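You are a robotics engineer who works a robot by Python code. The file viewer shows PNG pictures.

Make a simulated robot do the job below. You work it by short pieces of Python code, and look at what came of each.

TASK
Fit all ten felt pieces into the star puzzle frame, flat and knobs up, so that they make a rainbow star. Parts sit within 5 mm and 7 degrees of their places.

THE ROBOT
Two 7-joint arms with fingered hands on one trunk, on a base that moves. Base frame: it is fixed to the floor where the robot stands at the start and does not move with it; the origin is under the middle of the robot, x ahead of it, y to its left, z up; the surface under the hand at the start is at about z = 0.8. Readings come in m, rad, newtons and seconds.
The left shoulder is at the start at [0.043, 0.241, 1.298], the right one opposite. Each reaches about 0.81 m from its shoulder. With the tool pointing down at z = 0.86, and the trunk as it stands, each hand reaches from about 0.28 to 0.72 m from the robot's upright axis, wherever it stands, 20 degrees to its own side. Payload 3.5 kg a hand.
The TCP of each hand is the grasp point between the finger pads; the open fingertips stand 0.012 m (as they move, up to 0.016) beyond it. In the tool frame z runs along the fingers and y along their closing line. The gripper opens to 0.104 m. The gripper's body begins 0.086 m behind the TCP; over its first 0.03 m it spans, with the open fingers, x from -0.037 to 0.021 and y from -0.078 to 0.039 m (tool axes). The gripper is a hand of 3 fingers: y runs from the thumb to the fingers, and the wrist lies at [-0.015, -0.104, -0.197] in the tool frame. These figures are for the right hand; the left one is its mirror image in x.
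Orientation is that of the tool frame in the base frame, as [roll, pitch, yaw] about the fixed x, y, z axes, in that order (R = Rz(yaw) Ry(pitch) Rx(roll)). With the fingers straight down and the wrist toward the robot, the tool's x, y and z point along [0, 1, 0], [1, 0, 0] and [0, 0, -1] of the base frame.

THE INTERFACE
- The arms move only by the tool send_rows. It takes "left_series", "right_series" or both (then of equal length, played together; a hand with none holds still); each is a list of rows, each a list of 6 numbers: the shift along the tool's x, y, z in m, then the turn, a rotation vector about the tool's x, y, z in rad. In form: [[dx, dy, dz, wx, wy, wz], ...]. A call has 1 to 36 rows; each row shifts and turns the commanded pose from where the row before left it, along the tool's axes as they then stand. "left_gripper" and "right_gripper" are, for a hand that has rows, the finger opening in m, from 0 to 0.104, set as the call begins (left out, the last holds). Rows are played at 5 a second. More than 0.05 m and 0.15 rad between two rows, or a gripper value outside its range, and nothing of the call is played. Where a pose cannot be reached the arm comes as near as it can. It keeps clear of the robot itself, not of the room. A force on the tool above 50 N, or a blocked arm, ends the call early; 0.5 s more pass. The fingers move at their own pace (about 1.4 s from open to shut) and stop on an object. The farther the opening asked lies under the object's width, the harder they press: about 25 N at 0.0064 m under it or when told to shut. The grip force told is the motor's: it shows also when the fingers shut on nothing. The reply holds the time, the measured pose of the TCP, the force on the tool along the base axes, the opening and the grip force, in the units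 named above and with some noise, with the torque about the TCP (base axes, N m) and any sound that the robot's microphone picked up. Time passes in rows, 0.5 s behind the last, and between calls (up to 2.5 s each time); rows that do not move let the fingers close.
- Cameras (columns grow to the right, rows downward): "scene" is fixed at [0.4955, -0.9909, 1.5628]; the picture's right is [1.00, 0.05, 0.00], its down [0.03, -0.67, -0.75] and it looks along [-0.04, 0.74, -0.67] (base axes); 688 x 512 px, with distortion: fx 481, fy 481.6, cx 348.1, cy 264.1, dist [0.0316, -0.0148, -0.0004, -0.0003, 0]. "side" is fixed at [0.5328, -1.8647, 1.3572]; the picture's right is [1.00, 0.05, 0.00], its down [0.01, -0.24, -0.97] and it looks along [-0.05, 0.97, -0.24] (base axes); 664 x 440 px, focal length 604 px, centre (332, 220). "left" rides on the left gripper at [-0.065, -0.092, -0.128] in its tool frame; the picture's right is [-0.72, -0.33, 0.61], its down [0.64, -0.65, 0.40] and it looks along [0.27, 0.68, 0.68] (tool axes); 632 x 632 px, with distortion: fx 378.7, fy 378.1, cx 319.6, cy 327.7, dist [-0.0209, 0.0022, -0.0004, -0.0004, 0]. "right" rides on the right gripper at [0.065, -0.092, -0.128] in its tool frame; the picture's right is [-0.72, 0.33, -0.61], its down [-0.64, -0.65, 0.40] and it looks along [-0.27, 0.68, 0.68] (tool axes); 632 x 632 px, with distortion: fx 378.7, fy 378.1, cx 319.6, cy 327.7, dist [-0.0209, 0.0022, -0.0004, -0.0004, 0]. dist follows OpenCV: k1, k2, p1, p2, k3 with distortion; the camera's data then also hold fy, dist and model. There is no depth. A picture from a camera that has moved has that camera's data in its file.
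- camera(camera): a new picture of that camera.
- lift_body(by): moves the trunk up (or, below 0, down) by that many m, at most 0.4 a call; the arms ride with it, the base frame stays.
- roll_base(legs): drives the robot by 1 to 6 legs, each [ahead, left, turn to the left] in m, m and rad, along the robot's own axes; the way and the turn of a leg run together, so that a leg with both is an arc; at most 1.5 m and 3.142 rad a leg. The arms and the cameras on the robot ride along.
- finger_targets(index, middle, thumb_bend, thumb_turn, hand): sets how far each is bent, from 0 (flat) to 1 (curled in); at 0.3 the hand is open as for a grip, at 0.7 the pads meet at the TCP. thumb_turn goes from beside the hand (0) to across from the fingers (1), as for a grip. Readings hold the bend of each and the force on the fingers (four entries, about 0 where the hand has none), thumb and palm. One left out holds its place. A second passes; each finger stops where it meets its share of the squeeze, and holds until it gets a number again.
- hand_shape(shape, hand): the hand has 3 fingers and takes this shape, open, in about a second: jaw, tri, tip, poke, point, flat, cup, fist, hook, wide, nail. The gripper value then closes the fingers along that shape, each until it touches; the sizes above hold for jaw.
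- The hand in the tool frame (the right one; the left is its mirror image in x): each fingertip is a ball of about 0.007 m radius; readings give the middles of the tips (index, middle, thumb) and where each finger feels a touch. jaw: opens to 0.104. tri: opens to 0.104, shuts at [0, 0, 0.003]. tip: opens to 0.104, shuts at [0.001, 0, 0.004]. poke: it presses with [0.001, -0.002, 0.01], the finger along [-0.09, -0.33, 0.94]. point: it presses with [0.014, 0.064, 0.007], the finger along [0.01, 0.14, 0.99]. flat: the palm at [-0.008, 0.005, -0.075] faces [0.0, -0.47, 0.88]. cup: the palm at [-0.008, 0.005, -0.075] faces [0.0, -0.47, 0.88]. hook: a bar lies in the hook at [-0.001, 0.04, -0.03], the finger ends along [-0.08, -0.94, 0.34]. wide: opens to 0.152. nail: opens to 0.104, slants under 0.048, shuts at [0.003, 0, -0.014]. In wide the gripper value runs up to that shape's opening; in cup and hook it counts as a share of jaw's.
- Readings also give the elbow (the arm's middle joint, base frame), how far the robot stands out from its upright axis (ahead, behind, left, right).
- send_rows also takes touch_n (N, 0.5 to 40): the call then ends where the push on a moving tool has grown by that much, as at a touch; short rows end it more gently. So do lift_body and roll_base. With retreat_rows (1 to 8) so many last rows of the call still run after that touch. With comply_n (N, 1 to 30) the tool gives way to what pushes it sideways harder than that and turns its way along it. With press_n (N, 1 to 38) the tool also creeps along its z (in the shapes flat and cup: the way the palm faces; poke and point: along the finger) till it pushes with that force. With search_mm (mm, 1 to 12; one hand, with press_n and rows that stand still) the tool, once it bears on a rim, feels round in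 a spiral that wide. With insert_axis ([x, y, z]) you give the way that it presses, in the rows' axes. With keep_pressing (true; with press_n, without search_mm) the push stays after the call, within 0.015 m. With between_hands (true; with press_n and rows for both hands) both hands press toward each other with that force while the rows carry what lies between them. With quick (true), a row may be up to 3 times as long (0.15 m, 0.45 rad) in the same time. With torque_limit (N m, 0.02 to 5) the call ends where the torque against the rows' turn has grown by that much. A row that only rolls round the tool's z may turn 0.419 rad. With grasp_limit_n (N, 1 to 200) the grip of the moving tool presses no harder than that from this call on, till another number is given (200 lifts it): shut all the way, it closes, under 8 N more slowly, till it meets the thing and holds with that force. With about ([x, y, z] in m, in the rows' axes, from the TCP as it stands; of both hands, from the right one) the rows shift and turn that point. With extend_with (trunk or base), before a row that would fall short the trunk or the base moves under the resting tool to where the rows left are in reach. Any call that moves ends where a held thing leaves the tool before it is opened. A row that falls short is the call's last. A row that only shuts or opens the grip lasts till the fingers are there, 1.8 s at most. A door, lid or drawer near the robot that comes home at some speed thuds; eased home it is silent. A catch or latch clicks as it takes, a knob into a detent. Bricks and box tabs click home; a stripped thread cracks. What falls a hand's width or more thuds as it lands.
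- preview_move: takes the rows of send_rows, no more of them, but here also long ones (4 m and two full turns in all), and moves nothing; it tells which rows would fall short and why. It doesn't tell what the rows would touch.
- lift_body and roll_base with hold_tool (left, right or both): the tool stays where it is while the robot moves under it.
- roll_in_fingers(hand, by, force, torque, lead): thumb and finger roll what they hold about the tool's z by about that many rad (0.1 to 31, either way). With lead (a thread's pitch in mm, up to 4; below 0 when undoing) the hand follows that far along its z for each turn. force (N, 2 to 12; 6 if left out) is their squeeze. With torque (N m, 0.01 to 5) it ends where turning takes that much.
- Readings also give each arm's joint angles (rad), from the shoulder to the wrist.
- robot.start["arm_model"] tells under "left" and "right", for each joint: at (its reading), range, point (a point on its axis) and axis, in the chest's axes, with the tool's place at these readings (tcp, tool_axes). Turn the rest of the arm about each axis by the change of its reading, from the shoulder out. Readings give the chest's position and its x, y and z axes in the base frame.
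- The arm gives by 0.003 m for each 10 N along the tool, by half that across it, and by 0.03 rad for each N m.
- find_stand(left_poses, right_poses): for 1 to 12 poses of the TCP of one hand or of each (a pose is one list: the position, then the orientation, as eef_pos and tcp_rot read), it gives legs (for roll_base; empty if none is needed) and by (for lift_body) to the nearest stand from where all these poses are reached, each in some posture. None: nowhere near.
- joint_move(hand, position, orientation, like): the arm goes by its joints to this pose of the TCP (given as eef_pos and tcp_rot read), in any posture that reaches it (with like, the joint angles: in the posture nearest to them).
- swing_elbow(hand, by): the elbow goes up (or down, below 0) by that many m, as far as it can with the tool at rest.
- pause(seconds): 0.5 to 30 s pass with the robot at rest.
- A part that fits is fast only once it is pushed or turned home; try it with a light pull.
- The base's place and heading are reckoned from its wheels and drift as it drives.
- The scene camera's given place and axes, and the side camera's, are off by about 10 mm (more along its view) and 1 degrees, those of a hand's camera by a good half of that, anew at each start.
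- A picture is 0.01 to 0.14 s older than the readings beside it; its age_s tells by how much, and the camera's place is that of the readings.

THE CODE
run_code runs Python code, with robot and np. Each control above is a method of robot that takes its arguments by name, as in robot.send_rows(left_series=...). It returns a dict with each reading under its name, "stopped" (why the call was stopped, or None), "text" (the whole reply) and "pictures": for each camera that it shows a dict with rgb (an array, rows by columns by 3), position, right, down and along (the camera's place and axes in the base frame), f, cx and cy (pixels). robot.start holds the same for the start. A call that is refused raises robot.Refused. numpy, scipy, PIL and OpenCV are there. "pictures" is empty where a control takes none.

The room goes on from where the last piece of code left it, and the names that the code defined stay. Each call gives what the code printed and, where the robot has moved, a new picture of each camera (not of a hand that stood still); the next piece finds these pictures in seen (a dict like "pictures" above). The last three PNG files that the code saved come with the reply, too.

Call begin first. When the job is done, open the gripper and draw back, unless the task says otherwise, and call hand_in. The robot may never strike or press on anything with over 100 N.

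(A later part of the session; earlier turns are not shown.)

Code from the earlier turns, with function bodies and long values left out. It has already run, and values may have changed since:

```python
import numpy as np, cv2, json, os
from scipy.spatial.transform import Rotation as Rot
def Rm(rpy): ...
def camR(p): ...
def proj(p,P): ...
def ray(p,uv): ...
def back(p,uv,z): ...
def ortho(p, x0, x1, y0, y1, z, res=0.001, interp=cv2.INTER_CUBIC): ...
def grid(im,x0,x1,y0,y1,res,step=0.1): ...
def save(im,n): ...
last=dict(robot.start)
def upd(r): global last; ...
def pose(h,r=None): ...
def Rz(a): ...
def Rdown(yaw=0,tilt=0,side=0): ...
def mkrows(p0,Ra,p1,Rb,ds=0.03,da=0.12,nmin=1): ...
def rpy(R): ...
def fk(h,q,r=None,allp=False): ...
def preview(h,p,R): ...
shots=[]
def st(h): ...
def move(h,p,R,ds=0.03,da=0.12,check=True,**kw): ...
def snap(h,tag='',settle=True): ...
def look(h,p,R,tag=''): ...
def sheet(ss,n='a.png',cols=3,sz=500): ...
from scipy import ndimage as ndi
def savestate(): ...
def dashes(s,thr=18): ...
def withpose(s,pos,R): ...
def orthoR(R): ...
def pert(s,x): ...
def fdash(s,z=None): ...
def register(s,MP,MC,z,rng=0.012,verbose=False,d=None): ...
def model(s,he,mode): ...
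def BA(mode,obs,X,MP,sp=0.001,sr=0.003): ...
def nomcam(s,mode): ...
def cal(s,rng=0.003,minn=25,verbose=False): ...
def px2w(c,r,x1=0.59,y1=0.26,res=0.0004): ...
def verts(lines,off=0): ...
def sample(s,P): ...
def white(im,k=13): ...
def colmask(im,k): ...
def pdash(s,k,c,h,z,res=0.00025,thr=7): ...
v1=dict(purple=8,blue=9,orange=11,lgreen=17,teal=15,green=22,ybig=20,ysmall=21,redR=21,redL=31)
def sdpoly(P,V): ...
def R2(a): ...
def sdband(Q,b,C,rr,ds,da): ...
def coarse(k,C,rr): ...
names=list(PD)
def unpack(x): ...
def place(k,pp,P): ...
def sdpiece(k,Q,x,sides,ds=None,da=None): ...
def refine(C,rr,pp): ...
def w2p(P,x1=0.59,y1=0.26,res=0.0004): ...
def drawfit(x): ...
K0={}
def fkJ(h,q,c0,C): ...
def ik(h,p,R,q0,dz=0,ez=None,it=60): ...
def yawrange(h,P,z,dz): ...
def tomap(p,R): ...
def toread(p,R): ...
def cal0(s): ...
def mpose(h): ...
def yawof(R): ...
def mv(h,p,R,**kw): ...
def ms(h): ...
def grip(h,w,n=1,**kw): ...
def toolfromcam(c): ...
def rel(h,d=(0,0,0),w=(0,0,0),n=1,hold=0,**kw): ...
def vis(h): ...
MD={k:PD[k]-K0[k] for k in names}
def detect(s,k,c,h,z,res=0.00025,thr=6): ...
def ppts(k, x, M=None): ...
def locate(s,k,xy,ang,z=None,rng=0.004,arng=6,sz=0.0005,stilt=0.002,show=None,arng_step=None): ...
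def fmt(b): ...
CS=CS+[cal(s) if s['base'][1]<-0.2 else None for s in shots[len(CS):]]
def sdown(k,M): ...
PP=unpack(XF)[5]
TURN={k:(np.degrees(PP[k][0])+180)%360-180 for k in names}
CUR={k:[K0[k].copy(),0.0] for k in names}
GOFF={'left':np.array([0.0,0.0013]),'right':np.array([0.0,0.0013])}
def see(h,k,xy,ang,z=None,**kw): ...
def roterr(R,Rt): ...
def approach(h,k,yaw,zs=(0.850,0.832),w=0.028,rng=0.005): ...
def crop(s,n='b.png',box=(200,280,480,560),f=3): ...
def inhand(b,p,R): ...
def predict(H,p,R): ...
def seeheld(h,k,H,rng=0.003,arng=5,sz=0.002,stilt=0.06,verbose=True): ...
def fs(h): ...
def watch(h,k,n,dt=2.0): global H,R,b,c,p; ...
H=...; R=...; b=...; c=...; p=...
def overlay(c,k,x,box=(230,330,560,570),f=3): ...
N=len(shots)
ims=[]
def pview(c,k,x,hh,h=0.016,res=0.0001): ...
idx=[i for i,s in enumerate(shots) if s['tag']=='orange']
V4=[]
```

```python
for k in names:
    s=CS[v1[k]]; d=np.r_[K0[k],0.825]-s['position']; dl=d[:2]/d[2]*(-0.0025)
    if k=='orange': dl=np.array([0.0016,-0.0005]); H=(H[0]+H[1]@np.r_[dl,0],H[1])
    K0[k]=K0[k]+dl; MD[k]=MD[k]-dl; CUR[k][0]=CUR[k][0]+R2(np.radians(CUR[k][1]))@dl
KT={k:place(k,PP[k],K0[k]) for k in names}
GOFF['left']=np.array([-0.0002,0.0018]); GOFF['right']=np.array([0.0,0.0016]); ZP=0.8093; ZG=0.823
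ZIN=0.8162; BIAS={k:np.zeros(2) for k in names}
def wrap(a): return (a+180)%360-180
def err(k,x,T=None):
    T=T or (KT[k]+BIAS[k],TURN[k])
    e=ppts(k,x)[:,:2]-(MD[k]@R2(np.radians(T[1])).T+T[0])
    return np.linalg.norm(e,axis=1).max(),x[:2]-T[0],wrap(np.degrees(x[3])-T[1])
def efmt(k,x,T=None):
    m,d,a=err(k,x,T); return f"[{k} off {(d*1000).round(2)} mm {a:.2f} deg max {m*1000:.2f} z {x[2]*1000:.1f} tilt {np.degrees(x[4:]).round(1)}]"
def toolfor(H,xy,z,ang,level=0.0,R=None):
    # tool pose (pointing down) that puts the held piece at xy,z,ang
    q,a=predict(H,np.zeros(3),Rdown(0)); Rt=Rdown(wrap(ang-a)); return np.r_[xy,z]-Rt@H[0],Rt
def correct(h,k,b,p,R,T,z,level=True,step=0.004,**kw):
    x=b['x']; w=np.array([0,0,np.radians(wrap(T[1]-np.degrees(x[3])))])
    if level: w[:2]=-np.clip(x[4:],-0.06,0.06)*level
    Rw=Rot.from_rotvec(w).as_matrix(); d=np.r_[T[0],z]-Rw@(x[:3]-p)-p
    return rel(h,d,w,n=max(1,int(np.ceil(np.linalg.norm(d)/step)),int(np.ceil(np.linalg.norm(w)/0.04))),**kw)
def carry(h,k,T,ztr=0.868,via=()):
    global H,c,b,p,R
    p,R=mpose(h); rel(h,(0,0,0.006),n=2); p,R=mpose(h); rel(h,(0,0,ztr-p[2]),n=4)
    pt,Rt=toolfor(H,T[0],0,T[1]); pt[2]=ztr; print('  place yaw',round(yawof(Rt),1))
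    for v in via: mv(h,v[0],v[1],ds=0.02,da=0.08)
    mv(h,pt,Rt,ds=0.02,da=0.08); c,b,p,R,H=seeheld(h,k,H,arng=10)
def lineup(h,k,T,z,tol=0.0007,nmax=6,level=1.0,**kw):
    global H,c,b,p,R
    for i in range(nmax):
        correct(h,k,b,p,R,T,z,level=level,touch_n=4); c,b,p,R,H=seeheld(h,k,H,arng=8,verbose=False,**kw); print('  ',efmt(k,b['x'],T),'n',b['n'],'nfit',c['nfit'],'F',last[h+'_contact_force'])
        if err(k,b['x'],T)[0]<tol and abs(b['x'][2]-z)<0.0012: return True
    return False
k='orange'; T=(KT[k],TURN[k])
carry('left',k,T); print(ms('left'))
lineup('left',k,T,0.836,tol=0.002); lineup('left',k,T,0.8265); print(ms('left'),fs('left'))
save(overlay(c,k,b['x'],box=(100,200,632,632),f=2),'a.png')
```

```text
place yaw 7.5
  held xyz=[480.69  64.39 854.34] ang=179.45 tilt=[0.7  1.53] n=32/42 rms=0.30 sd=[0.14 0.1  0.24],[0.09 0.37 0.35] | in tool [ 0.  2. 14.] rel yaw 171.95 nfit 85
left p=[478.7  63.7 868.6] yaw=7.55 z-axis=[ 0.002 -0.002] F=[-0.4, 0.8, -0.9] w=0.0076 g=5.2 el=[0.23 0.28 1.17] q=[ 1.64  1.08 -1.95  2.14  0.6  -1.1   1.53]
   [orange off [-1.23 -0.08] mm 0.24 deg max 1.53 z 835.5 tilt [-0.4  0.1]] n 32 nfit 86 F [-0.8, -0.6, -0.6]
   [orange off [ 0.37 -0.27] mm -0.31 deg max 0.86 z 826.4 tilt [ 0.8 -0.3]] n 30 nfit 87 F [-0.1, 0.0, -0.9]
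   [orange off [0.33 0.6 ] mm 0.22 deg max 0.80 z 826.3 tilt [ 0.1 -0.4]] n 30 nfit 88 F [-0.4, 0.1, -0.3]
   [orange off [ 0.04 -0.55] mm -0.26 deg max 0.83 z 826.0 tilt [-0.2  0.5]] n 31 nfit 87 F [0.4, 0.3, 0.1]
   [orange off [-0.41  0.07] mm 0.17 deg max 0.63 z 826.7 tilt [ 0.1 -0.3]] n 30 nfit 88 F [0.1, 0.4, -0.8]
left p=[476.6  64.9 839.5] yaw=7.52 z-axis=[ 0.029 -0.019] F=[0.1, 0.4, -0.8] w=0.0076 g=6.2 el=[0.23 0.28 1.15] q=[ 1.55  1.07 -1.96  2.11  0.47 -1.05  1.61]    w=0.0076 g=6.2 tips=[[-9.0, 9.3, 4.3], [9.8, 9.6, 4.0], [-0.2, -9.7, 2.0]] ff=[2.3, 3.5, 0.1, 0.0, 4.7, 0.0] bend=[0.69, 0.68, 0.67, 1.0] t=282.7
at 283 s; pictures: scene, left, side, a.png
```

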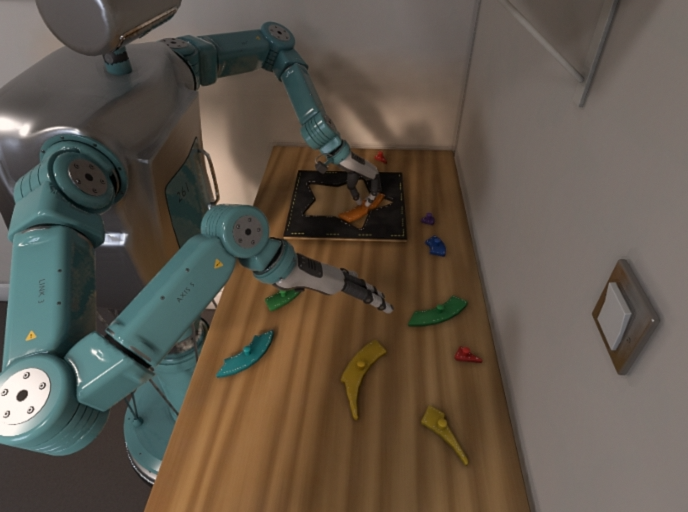

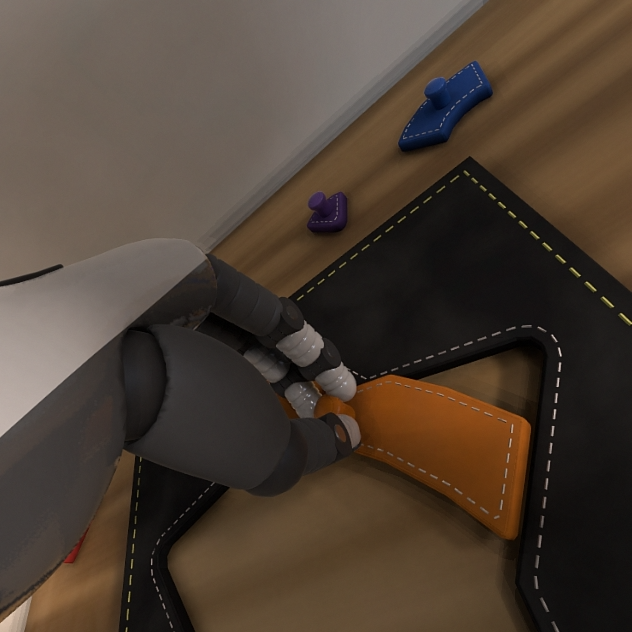

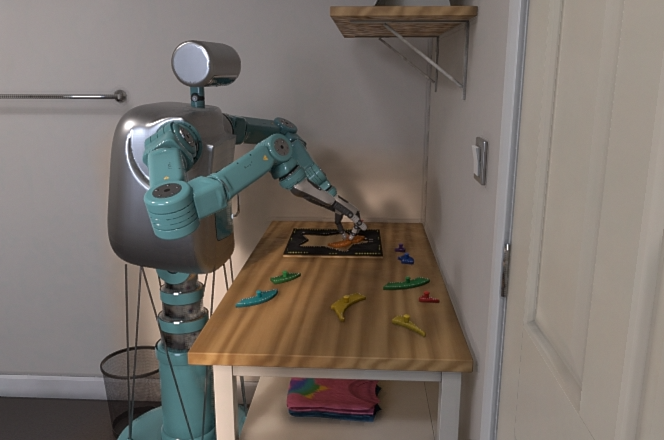

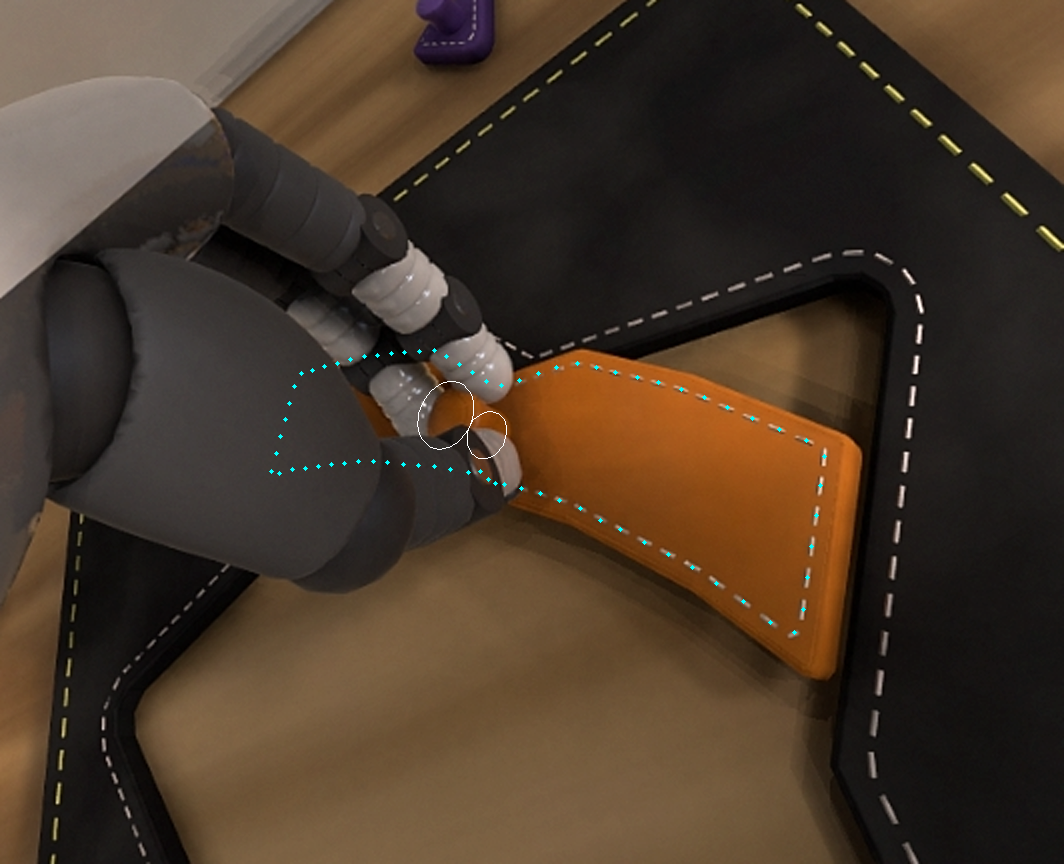

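```python
def down(h,k,T,zs,fix=0.0009,**kw):
    global H,c,b,p,R
    for z in zs:
        dz=z-b['x'][2]
        if err(k,b['x'],T)[0]>fix: r=correct(h,k,b,p,R,T,z,level=0,step=0.0015,touch_n=3)
        else: r=rel(h,(0,0,dz),n=max(1,int(np.ceil(abs(dz)/0.0015))),touch_n=3)
        upd(robot.pause(seconds=0.5)); F=last[h+'_mean force']
        c,b,p,R,H=seeheld(h,k,H,arng=8,verbose=False,**kw); print('  ',efmt(k,b['x'],T),'n',b['n'],'tool z %.1f'%(p[2]*1000),'F',F,'g',last[h+'_grasp_force'])
        if r['stopped'] or F[2]>2.5: break
down('left',k,T,(0.8215,0.818,0.816,0.815))
save(overlay(c,k,b['x'],box=(100,200,632,632),f=2),'a.png')
```

```text
[orange off [-0.17 -0.03] mm 0.24 deg max 0.47 z 821.0 tilt [-0.2  0. ]] n 31 tool z 834.8 F [-0.08, 0.2, 0.13] g 5.7
   [orange off [-0.05 -0.38] mm 0.25 deg max 0.65 z 818.0 tilt [0.6 0.4]] n 32 tool z 832.0 F [0.15, 0.07, -0.06] g 5.3
STOPPED stopped in row 2 (left hand): the force on the tool changed by as much as was asked; the commanded pose now lies on the row's line, as far along as the tool got
   [orange off [-0.01 -0.42] mm 0.19 deg max 0.64 z 817.7 tilt [0.1 0.3]] n 32 tool z 831.8 F [-0.2, 0.08, 1.28] g 6.0
at 289 s; pictures: scene, left, side, a.png
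```

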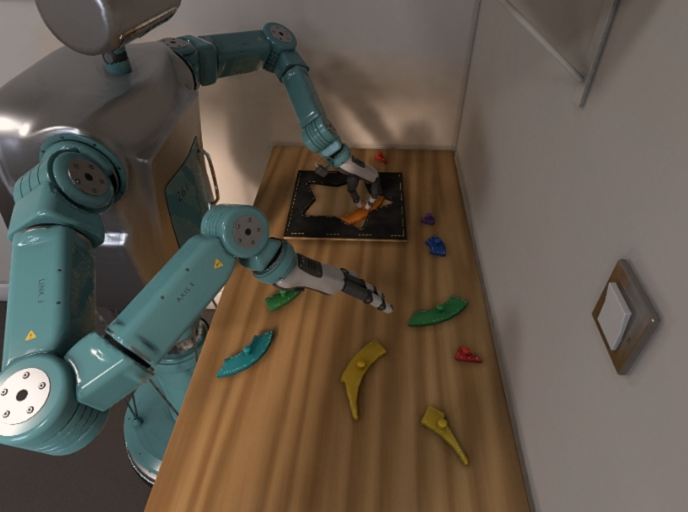

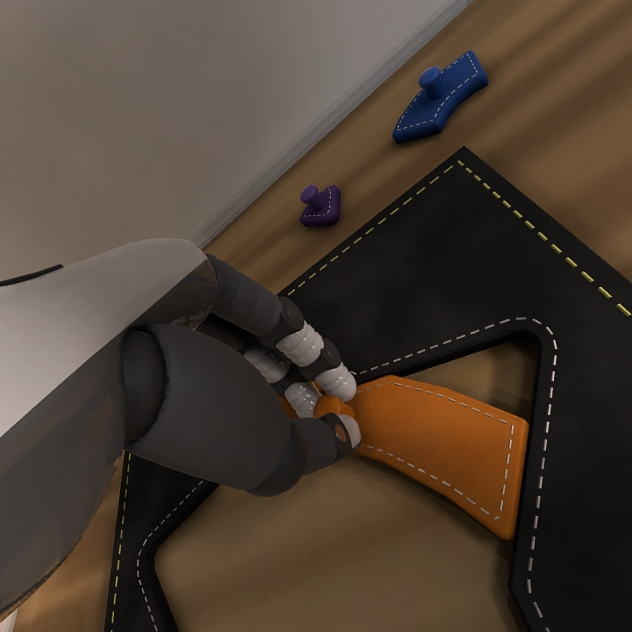

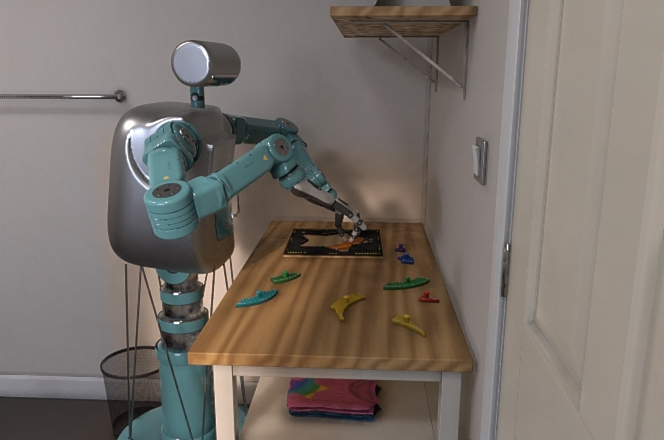

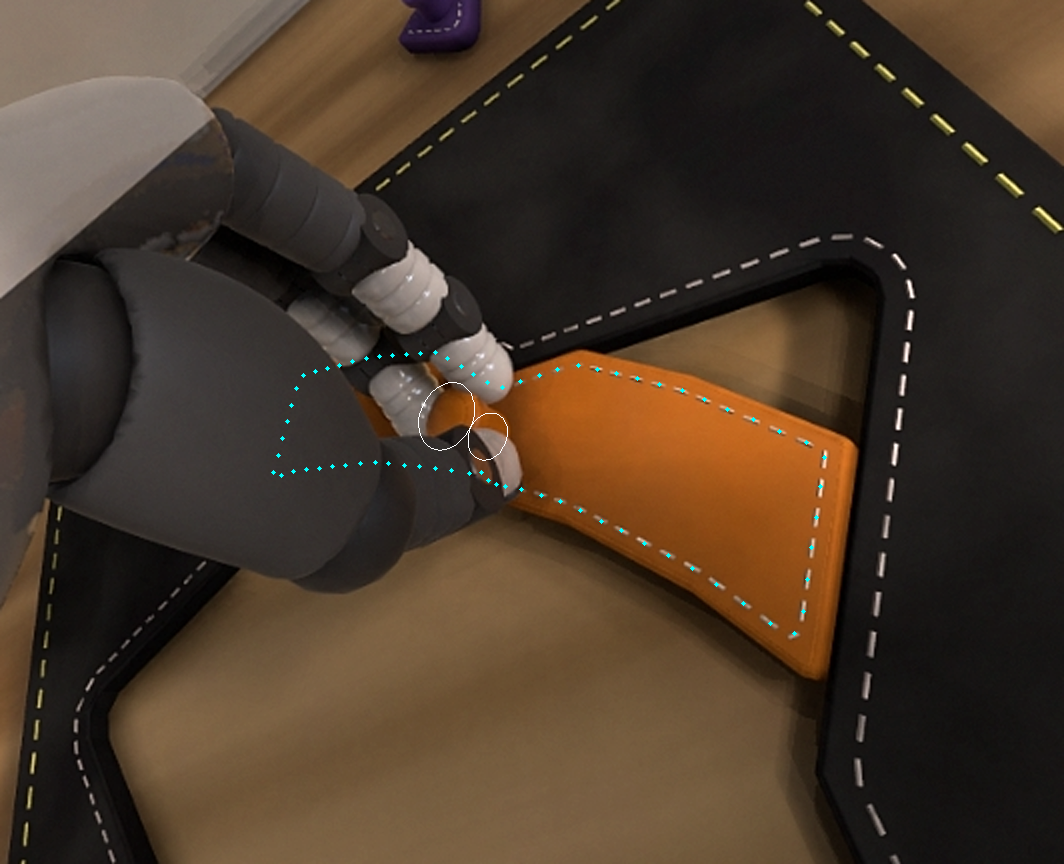

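```python
ZIN=0.8175
def release(h,k,T,w=0.024,z=None,up=0.022):
    global c,b,p,R
    z=z or ZIN; x=b['x']
    grip(h,w,n=3); c,b2,p,R=see(h,k,x[:2],np.degrees(x[3]),z,rng=0.004,arng=8,sz=0.002,stilt=0.03); 
    if b2: b=b2; print('  open',efmt(k,b['x'],T),'n',b['n'],fs(h))
    rel(h,(0,0,up),n=5); x=b['x']
    c,b,p,R=see(h,k,x[:2],np.degrees(x[3]),z,rng=0.004,arng=8,sz=0.002,stilt=0.03); print('  up  ',efmt(k,b['x'],T),'n',b['n'])
    CUR[k]=[b['x'][:2],np.degrees(b['x'][3])]
release('left',k,T)
mv('left',[0.46,0.08,0.89],Rdown(20)); c,b,p,R=see('left',k,*CUR[k],ZIN,sz=0.002,stilt=0.03); print(efmt(k,b['x'],T),fmt(b))
save(ortho(c,0.29,0.59,-0.04,0.26,0.8165,0.0003),'a.png')
```

```text
open [orange off [ 0.11 -0.31] mm 0.25 deg max 0.64 z 817.4 tilt [-0.1 -0.1]] n 40    w=0.0242 g=0.1 tips=[[-9.2, 18.7, 4.1], [8.7, 18.9, 3.8], [0.3, -20.2, 3.3]] ff=[0.0, 0.1, 0.0, 0.1, 0.0, 0.1] bend=[0.61, 0.61, 0.61, 1.0] t=291.4
  up   [orange off [ 0.06 -0.41] mm 0.15 deg max 0.59 z 817.8 tilt [0.1 0.4]] n 43
[orange off [-0.03 -0.43] mm 0.22 deg max 0.67 z 817.9 tilt [-0.   0.4]] xyz=[480.02  63.88 817.94] ang=179.46 tilt=[-0.05  0.45] n=62/81 rms=0.34 sd=[0.11 0.09 0.32],[0.05 0.2  0.31]
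at 295 s; pictures: scene, left, side, a.png
```

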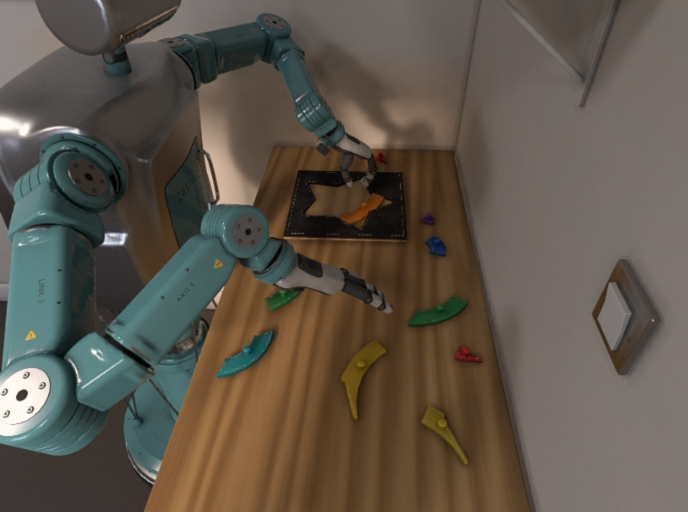

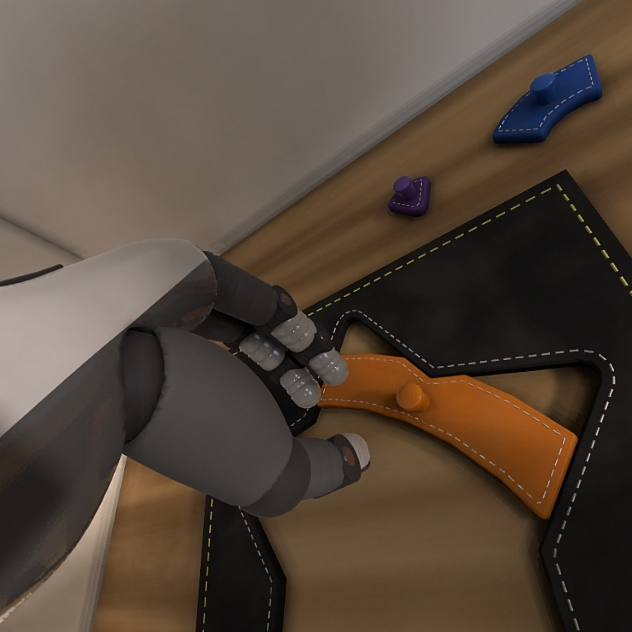

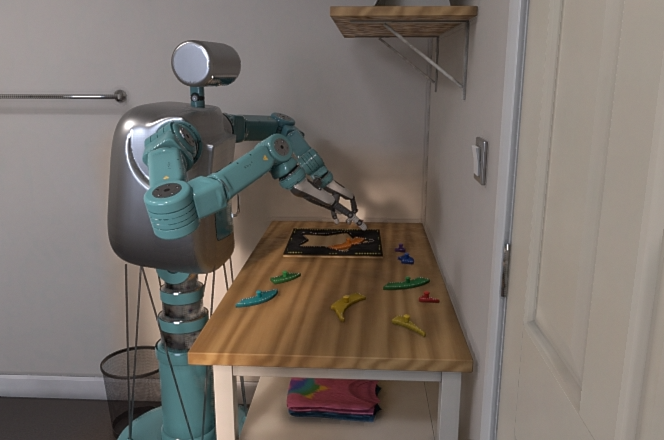

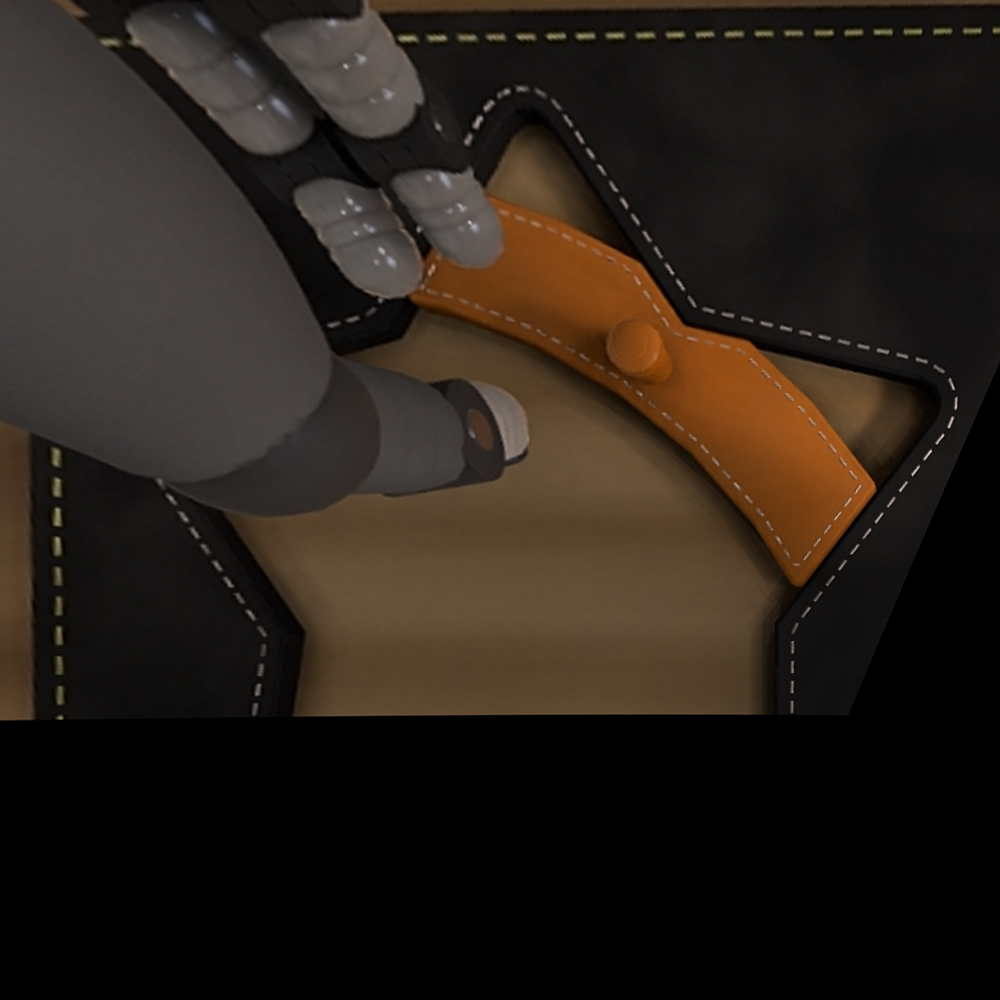

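```python
savestate()
a=grid(ortho(CS[43],0.40,0.70,0.25,0.50,0.8005,0.0004),0.40,0.70,0.25,0.50,0.0004,0.02)
a2=grid(ortho(CS[31],0.40,0.70,0.25,0.50,0.8005,0.0004),0.40,0.70,0.25,0.50,0.0004,0.02)
save(np.hstack([a,a2]),'a.png')
a=grid(ortho(CS[22],0.60,0.80,-0.55,-0.25,0.8005,0.0004),0.60,0.80,-0.55,-0.25,0.0004,0.02)
a2=grid(ortho(CS[8],0.60,0.80,-0.15,0.15,0.8005,0.0004),0.60,0.80,-0.15,0.15,0.0004,0.02)
save(np.hstack([a2,a]),'b.png')
print(CS[43]['position'],CS[31]['position'],K0['redL'],K0['redR'])
```

```text
[0.49144662 0.14601646 1.05597079] [0.36651972 0.08437078 1.04768773] [0.52075368 0.35584984] [ 0.69048108 -0.40307533]
at 295 s; pictures: a.png, b.png
```

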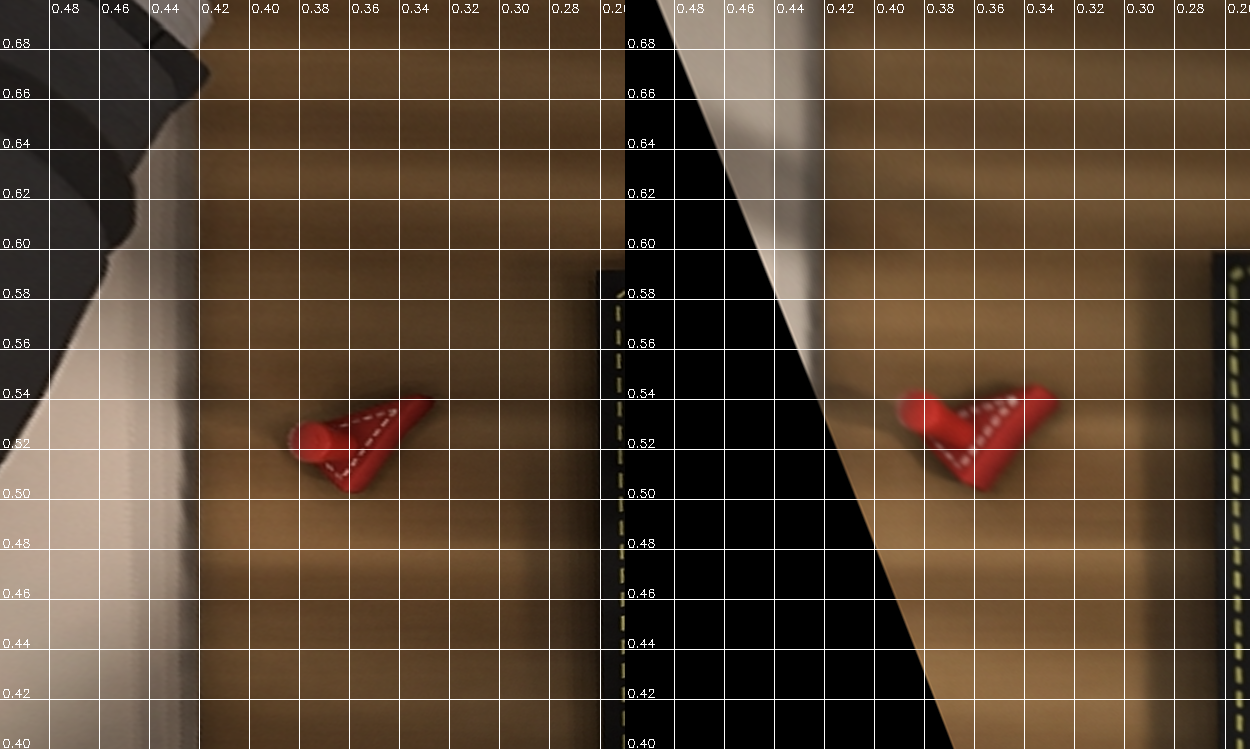

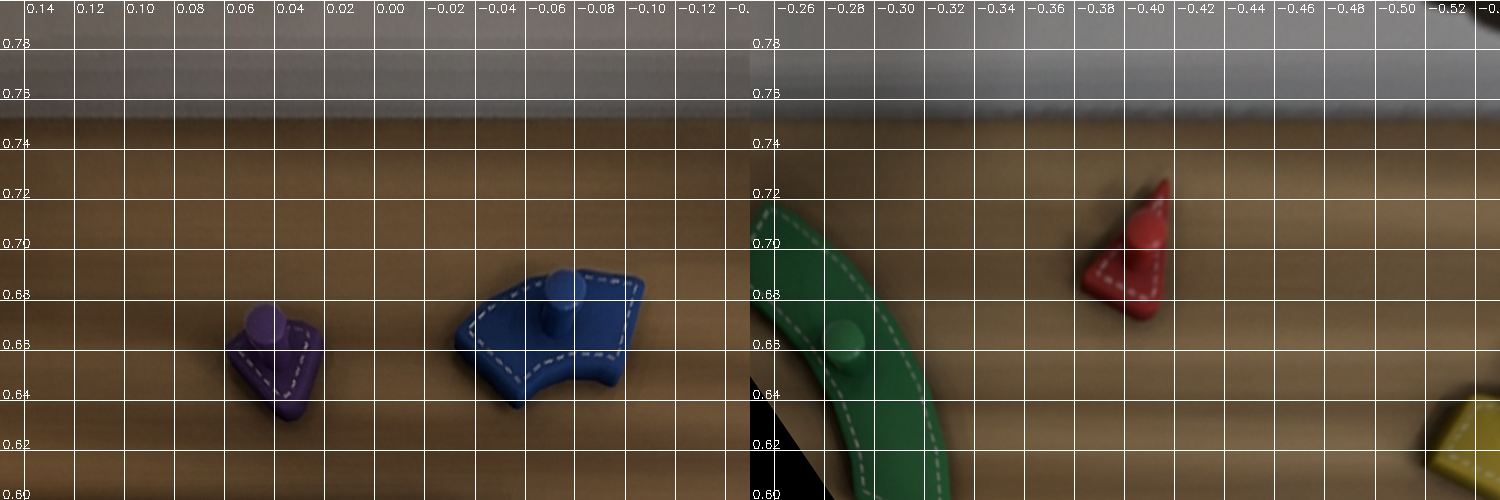

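```python
def leftmost(): return last['robot x, y, heading'][1]+last['stands out'][2]+0.011*0.53+0.0022
grip('left',0.025)
mv('left',[0.52,0.20,0.88],Rdown(55)); print(ms('left'),leftmost())
mv('left',[0.52,0.31,0.875],Rdown(55)); print(ms('left'),leftmost())
mv('left',[0.52,0.335,0.865],Rdown(55)); print(ms('left'),leftmost())
c,b,p,R=see('left','redL',*CUR['redL']); print(fmt(b)); save(overlay(c,'redL',b['x'],box=(200,280,500,580),f=3),'a.png')
```

```text
left p=[518.2 200.1 880. ] yaw=55.04 z-axis=[ 0.001 -0.002] F=[-0.7, -0.2, 1.1] w=0.0255 g=0.0 el=[0.24 0.28 1.17] q=[ 1.67  1.07 -1.88  1.82  0.82 -1.4   1.9 ] 0.35863
left p=[518.  310.  876.4] yaw=54.87 z-axis=[-0.    -0.002] F=[0.8, 0.5, -0.4] w=0.0255 g=0.2 el=[0.19 0.3  1.17] q=[ 1.65  1.22 -1.88  1.61  0.84 -1.16  1.62] 0.3746299999999999
left p=[521.8 334.2 866.7] yaw=54.99 z-axis=[-0.001  0.007] F=[-0.3, 0.4, 0.8] w=0.0255 g=0.1 el=[0.2  0.31 1.17] q=[ 1.62  1.22 -1.88  1.52  0.84 -1.08  1.58] 0.3946299999999999
xyz=[520.12 356.52 809.32] ang=0.33 tilt=[0. 0.] n=9/13 rms=0.15 sd=[0.13 0.33 0.49],[0.61 0.11 0.11]
at 299 s; pictures: scene, left, side, a.png
```

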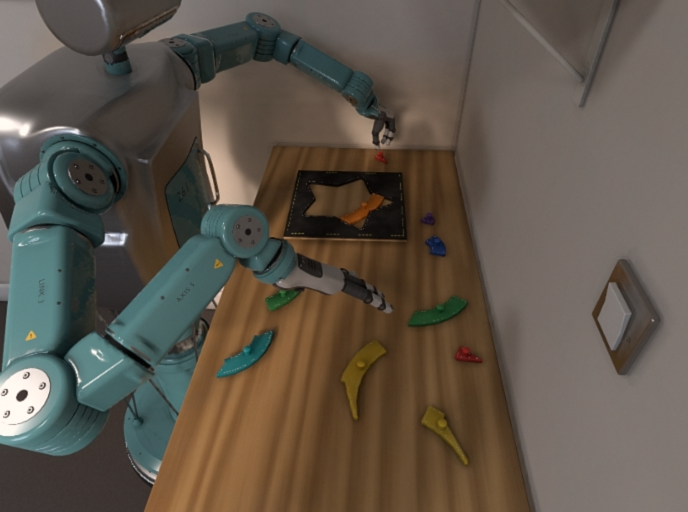

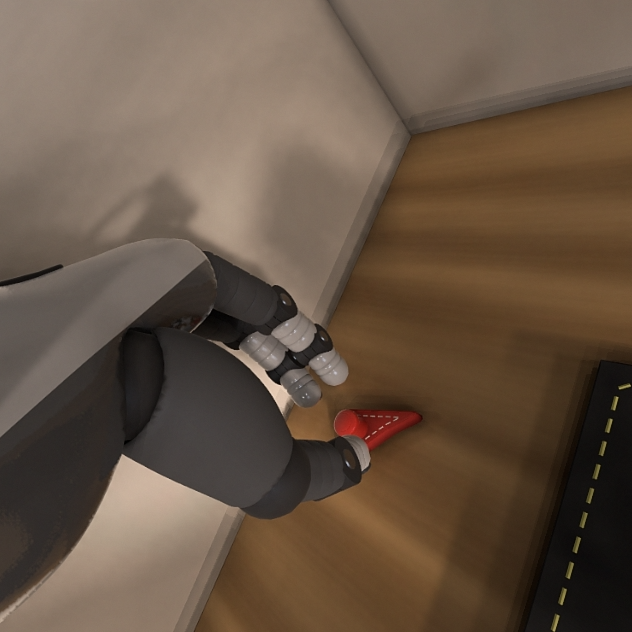

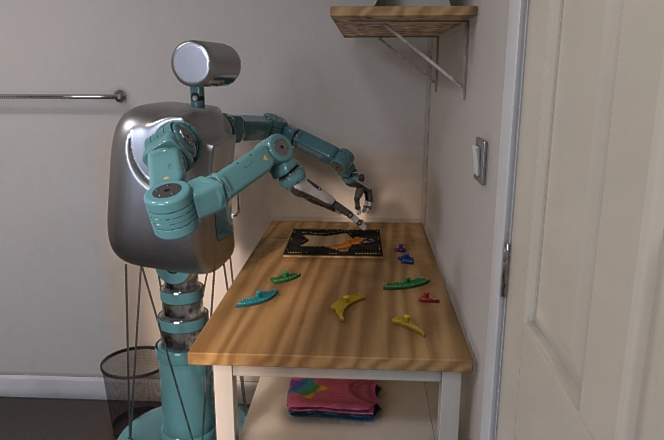

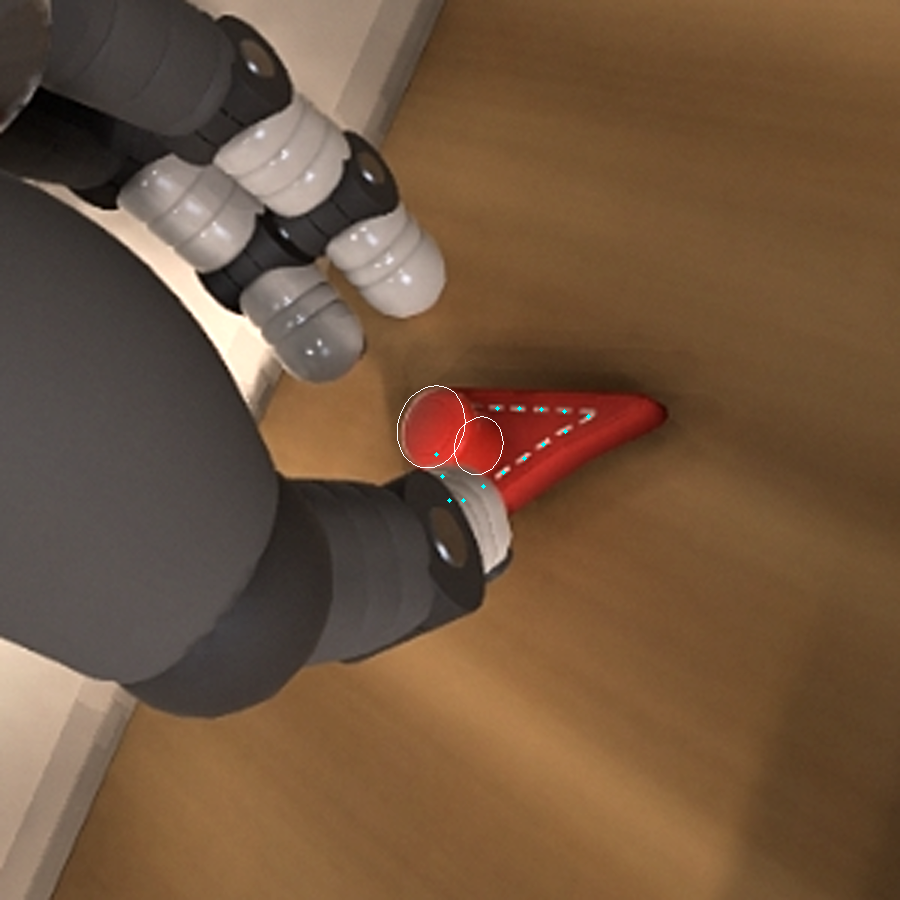

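```python
def approach(h,k,yaw,zs=(0.850,0.834),w=0.026,rng=0.005,z0=None,ztop=0.875,nmin=5,arng=6):
    z0=z0 or ZP; dz=z0-ZP
    xy,ang=CUR[k]; Rt=Rdown(yaw); off=(Rt@np.r_[GOFF[h],0])[:2]
    mv(h,np.r_[xy-off,ztop],Rt,**{h+'_gripper':w}); upd(robot.pause(seconds=0.5))
    r=mv(h,np.r_[xy-off,zs[0]+dz],Rt,ds=0.005,touch_n=5)
    for z in list(zs[1:])+[ZG]:
        c,b,p,R=see(h,k,xy,ang,z0,rng=rng,arng=arng); print('  see',fmt(b),'tool',(p*1000).round(1),'nfit',c['nfit'])
        if r['stopped']: raise RuntimeError('stopped')
        if b is None or b['n']<nmin: print('  (weak view; keeping the earlier place)')
        else: xy=b['x'][:2]; ang=np.degrees(b['x'][3]); CUR[k]=[xy,ang]; rng=0.002; arng=3
        d=np.r_[xy-off,z+dz]-p; r=rel(h,d,roterr(R,Rt),n=max(2,int(np.linalg.norm(d)/0.004)),touch_n=5)
    c,b,p,R=see(h,k,xy,ang,z0,rng=0.002,arng=3)
    if b is None or b['n']<nmin: b=dict(x=np.r_[xy,z0,np.radians(ang),0,0],n=0,nd=0,rms=0,sd=np.zeros(6))
    print('  see',fmt(b),'tool',(p*1000).round(1),'knob in tool',(R.T@(b['x'][:3]-p)*1000).round(1)); print(ms(h))
    return c,b,p,R
def take(h,k,w=0.006,**kw):
    global c,b,p,R,H
    H=inhand(b,p,R)
    grip(h,0.016,n=1,grasp_limit_n=200); grip(h,w,n=4); c,b,p,R,H=seeheld(h,k,H,arng=12,rng=0.004,**kw); print(fs(h))
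    rel(h,(0,0,0.010),n=3); upd(robot.pause(seconds=2)); c,b,p,R,H=seeheld(h,k,H,arng=10,**kw); print(fs(h))
k='redL'; mv('left',[0.52,0.335,0.865],Rdown(45)); print(leftmost())
c,b,p,R=approach('left',k,45,ztop=0.862); print(leftmost()); im1=overlay(c,k,b['x'],box=(250,330,450,500),f=4)
take('left',k,sz=0.0007,stilt=0.02); save(np.hstack([im1,overlay(c,k,b['x'],box=(250,330,450,500),f=4)]),'a.png')
```

```text
0.39152999999999993
  see xyz=[520.92 355.26 809.15] ang=-0.17 tilt=[-0.01 -0.  ] n=11/19 rms=0.25 sd=[0.11 0.29 0.49],[0.48 0.11 0.11] tool [520.7 354.4 850.5] nfit 0
  see xyz=[519.96 355.79 809.17] ang=0.16 tilt=[-0. -0.] n=9/12 rms=0.35 sd=[0.16 0.35 0.5 ],[0.71 0.11 0.11] tool [518.7 353.1 833.8] nfit 0
  see xyz=[519.71 356.2  809.28] ang=-0.04 tilt=[-0.01  0.01] n=11/17 rms=0.35 sd=[0.14 0.33 0.46],[0.56 0.11 0.11] tool [517.  355.7 824.3] knob in tool [-1.5  2.2 15. ]
left p=[516.9 354.8 824.2] yaw=44.96 z-axis=[0.005 0.   ] F=[0.1, -0.4, -0.6] w=0.0267 g=0.0 el=[0.19 0.3  1.16] q=[ 1.54  1.23 -1.93  1.42  0.83 -0.8   1.45]
0.41162999999999994
  held xyz=[518.82 358.06 809.32] ang=-2.05 tilt=[-0.86  1.02] n=8/9 rms=0.35 sd=[0.19 0.51 0.67],[0.71 1.21 1.48] | in tool [ 0.4  2.9 15. ] rel yaw -47.04 nfit 0
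   w=0.0088 g=12.1 tips=[[-9.8, 10.1, 3.6], [8.8, 11.0, 3.0], [-1.1, -9.4, 1.8]] ff=[5.1, 6.7, 0.1, 0.0, 8.7, 0.0] bend=[0.69, 0.68, 0.67, 1.0] t=309.4
  held xyz=[519.47 357.62 817.88] ang=-2.15 tilt=[-1.09  0.94] n=8/9 rms=0.34 sd=[0.19 0.52 0.67],[0.72 1.28 1.43] | in tool [ 0.3  2.9 15. ] rel yaw -47.09 nfit 0
   w=0.0088 g=11.6 tips=[[-9.8, 10.1, 3.6], [8.8, 11.0, 3.0], [-1.1, -9.4, 1.8]] ff=[5.1, 6.6, 0.0, 0.1, 8.7, 0.1] bend=[0.69, 0.68, 0.67, 1.0] t=312.8
at 313 s; pictures: scene, left, side, a.png
```

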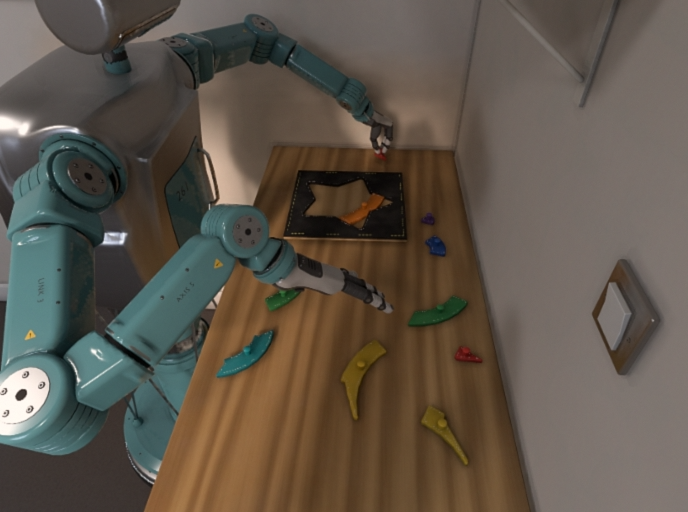

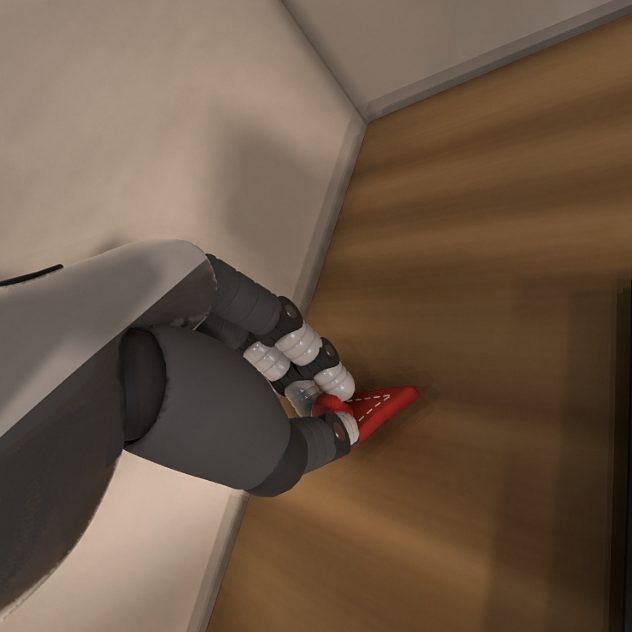

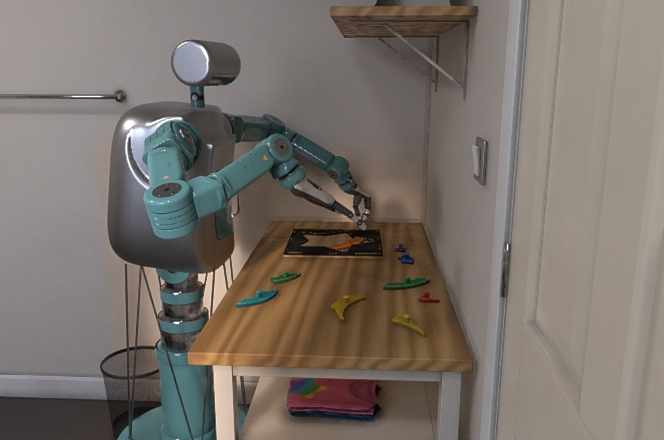

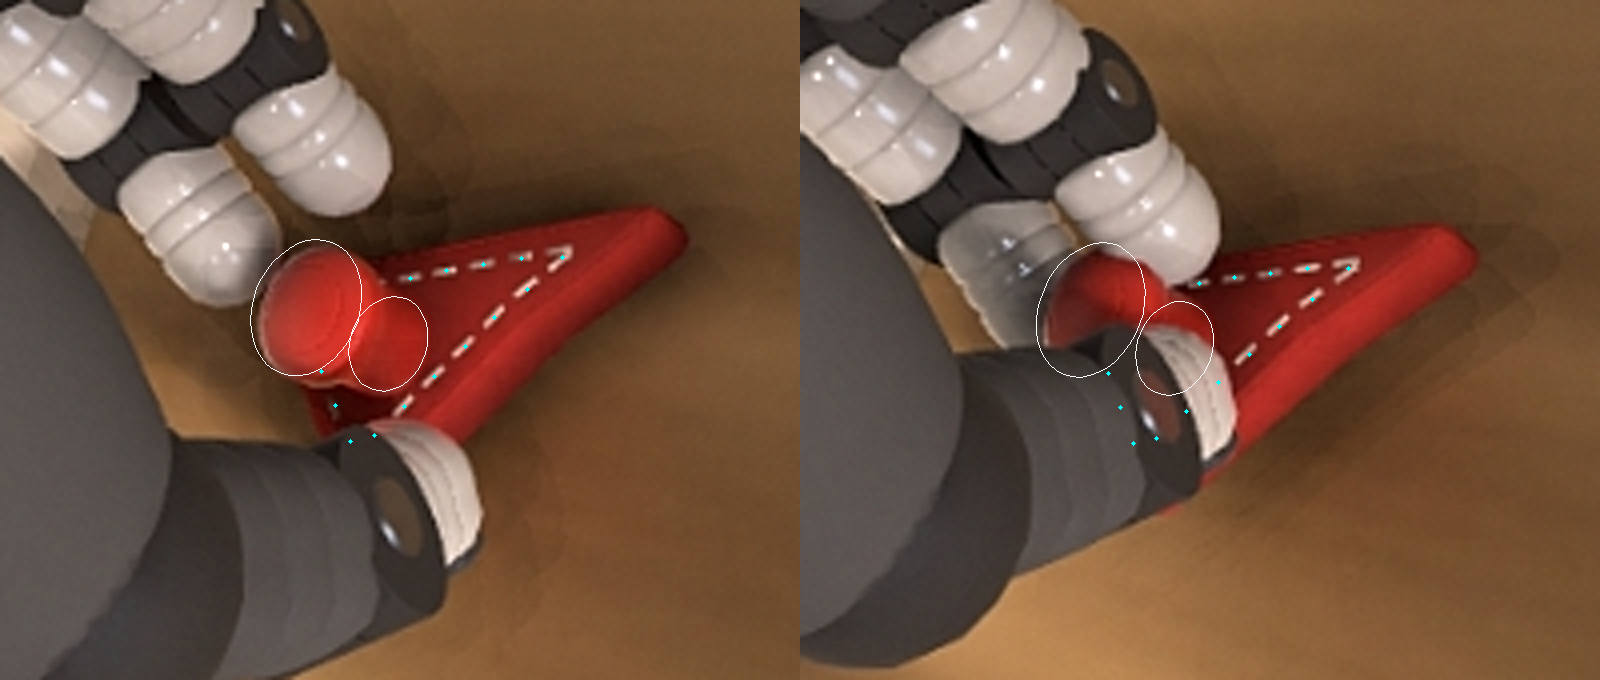

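```python
T=(KT[k],TURN[k]); SM=dict(sz=0.0005,stilt=0.015)
carry('left',k,T,via=[([0.525,0.22,0.868],Rdown(45))]); print(ms('left'))
lineup('left',k,T,0.838,tol=0.002,level=0,**SM); lineup('left',k,T,0.8285,tol=0.0008,level=0,**SM); print(ms('left'),fs('left'))
def outline(k):
    g=np.arange(-0.125,0.125,0.0002); G=np.stack(np.meshgrid(g,g,indexing='ij'),-1); m=(sdown(k,G.reshape(-1,2)).reshape(G.shape[:2])>-0.003)
    lab,n=ndi.label(m); m=lab==lab[625,625]
    cs,_=cv2.findContours(m.astype(np.uint8),cv2.RETR_EXTERNAL,cv2.CHAIN_APPROX_NONE); cc=cs[0][:,0,:]; return np.c_[g[cc[:,1]],g[cc[:,0]]][::3]
OL={kk:outline(kk) for kk in names}
def ov2(c,k,x,box=(200,300,500,520),f=4):
    im=overlay(c,k,x,box,f); tr=lambda P:np.round((proj(c,P)-box[:2]+.5)*f).astype(np.int32)
    cv2.polylines(im,[tr(ppts(k,x,OL[k])-[0,0,0.0015])],True,(0,255,0),1); cv2.polylines(im,[tr(ppts(k,x,OL[k])-[0,0,0.0075])],True,(255,255,0),1); return im
save(ov2(c,k,b['x']),'a.png')
```

```text
place yaw -26.3
  held xyz=[541.05 102.74 855.63] ang=-75.54 tilt=[-0.17  4.21] n=8/15 rms=0.22 sd=[1.42 0.21 1.91],[0.77 1.95 1.8 ] | in tool [-0.6  2.  13.6] rel yaw -49.55 nfit 67
left p=[538.2 104.2 869. ] yaw=-26.03 z-axis=[-0.005  0.004] F=[0.4, -0.7, 0.9] w=0.0083 g=8.3 el=[0.23 0.29 1.18] q=[ 1.76  1.09 -2.03  1.72  1.32 -0.53  0.32]
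   [redL off [ 1.24 -0.07] mm -0.74 deg max 1.39 z 837.9 tilt [-0.   0.8]] n 8 nfit 65 F [0.6, -1.2, 0.6]
   [redL off [-0.99 -0.16] mm 0.58 deg max 1.12 z 828.8 tilt [0.  0.5]] n 8 nfit 69 F [0.6, 0.7, -0.1]
   [redL off [-0.14  0.  ] mm 0.39 deg max 0.22 z 828.7 tilt [-0.1  0.9]] n 8 nfit 68 F [0.2, 0.4, -0.6]
left p=[537.6 103.4 842.1] yaw=-23.85 z-axis=[-0.002  0.005] F=[0.2, 0.4, -0.6] w=0.0089 g=7.8 el=[0.23 0.28 1.17] q=[ 1.68  1.07 -2.02  1.7   1.18 -0.49  0.46]    w=0.0089 g=7.8 tips=[[-9.1, 10.8, 3.3], [8.8, 11.0, 3.0], [0.3, -9.8, 2.3]] ff=[2.8, 4.6, 0.0, 0.0, 4.9, 0.1] bend=[0.69, 0.68, 0.67, 1.0] t=325.6
at 326 s; pictures: scene, left, side, a.png
```

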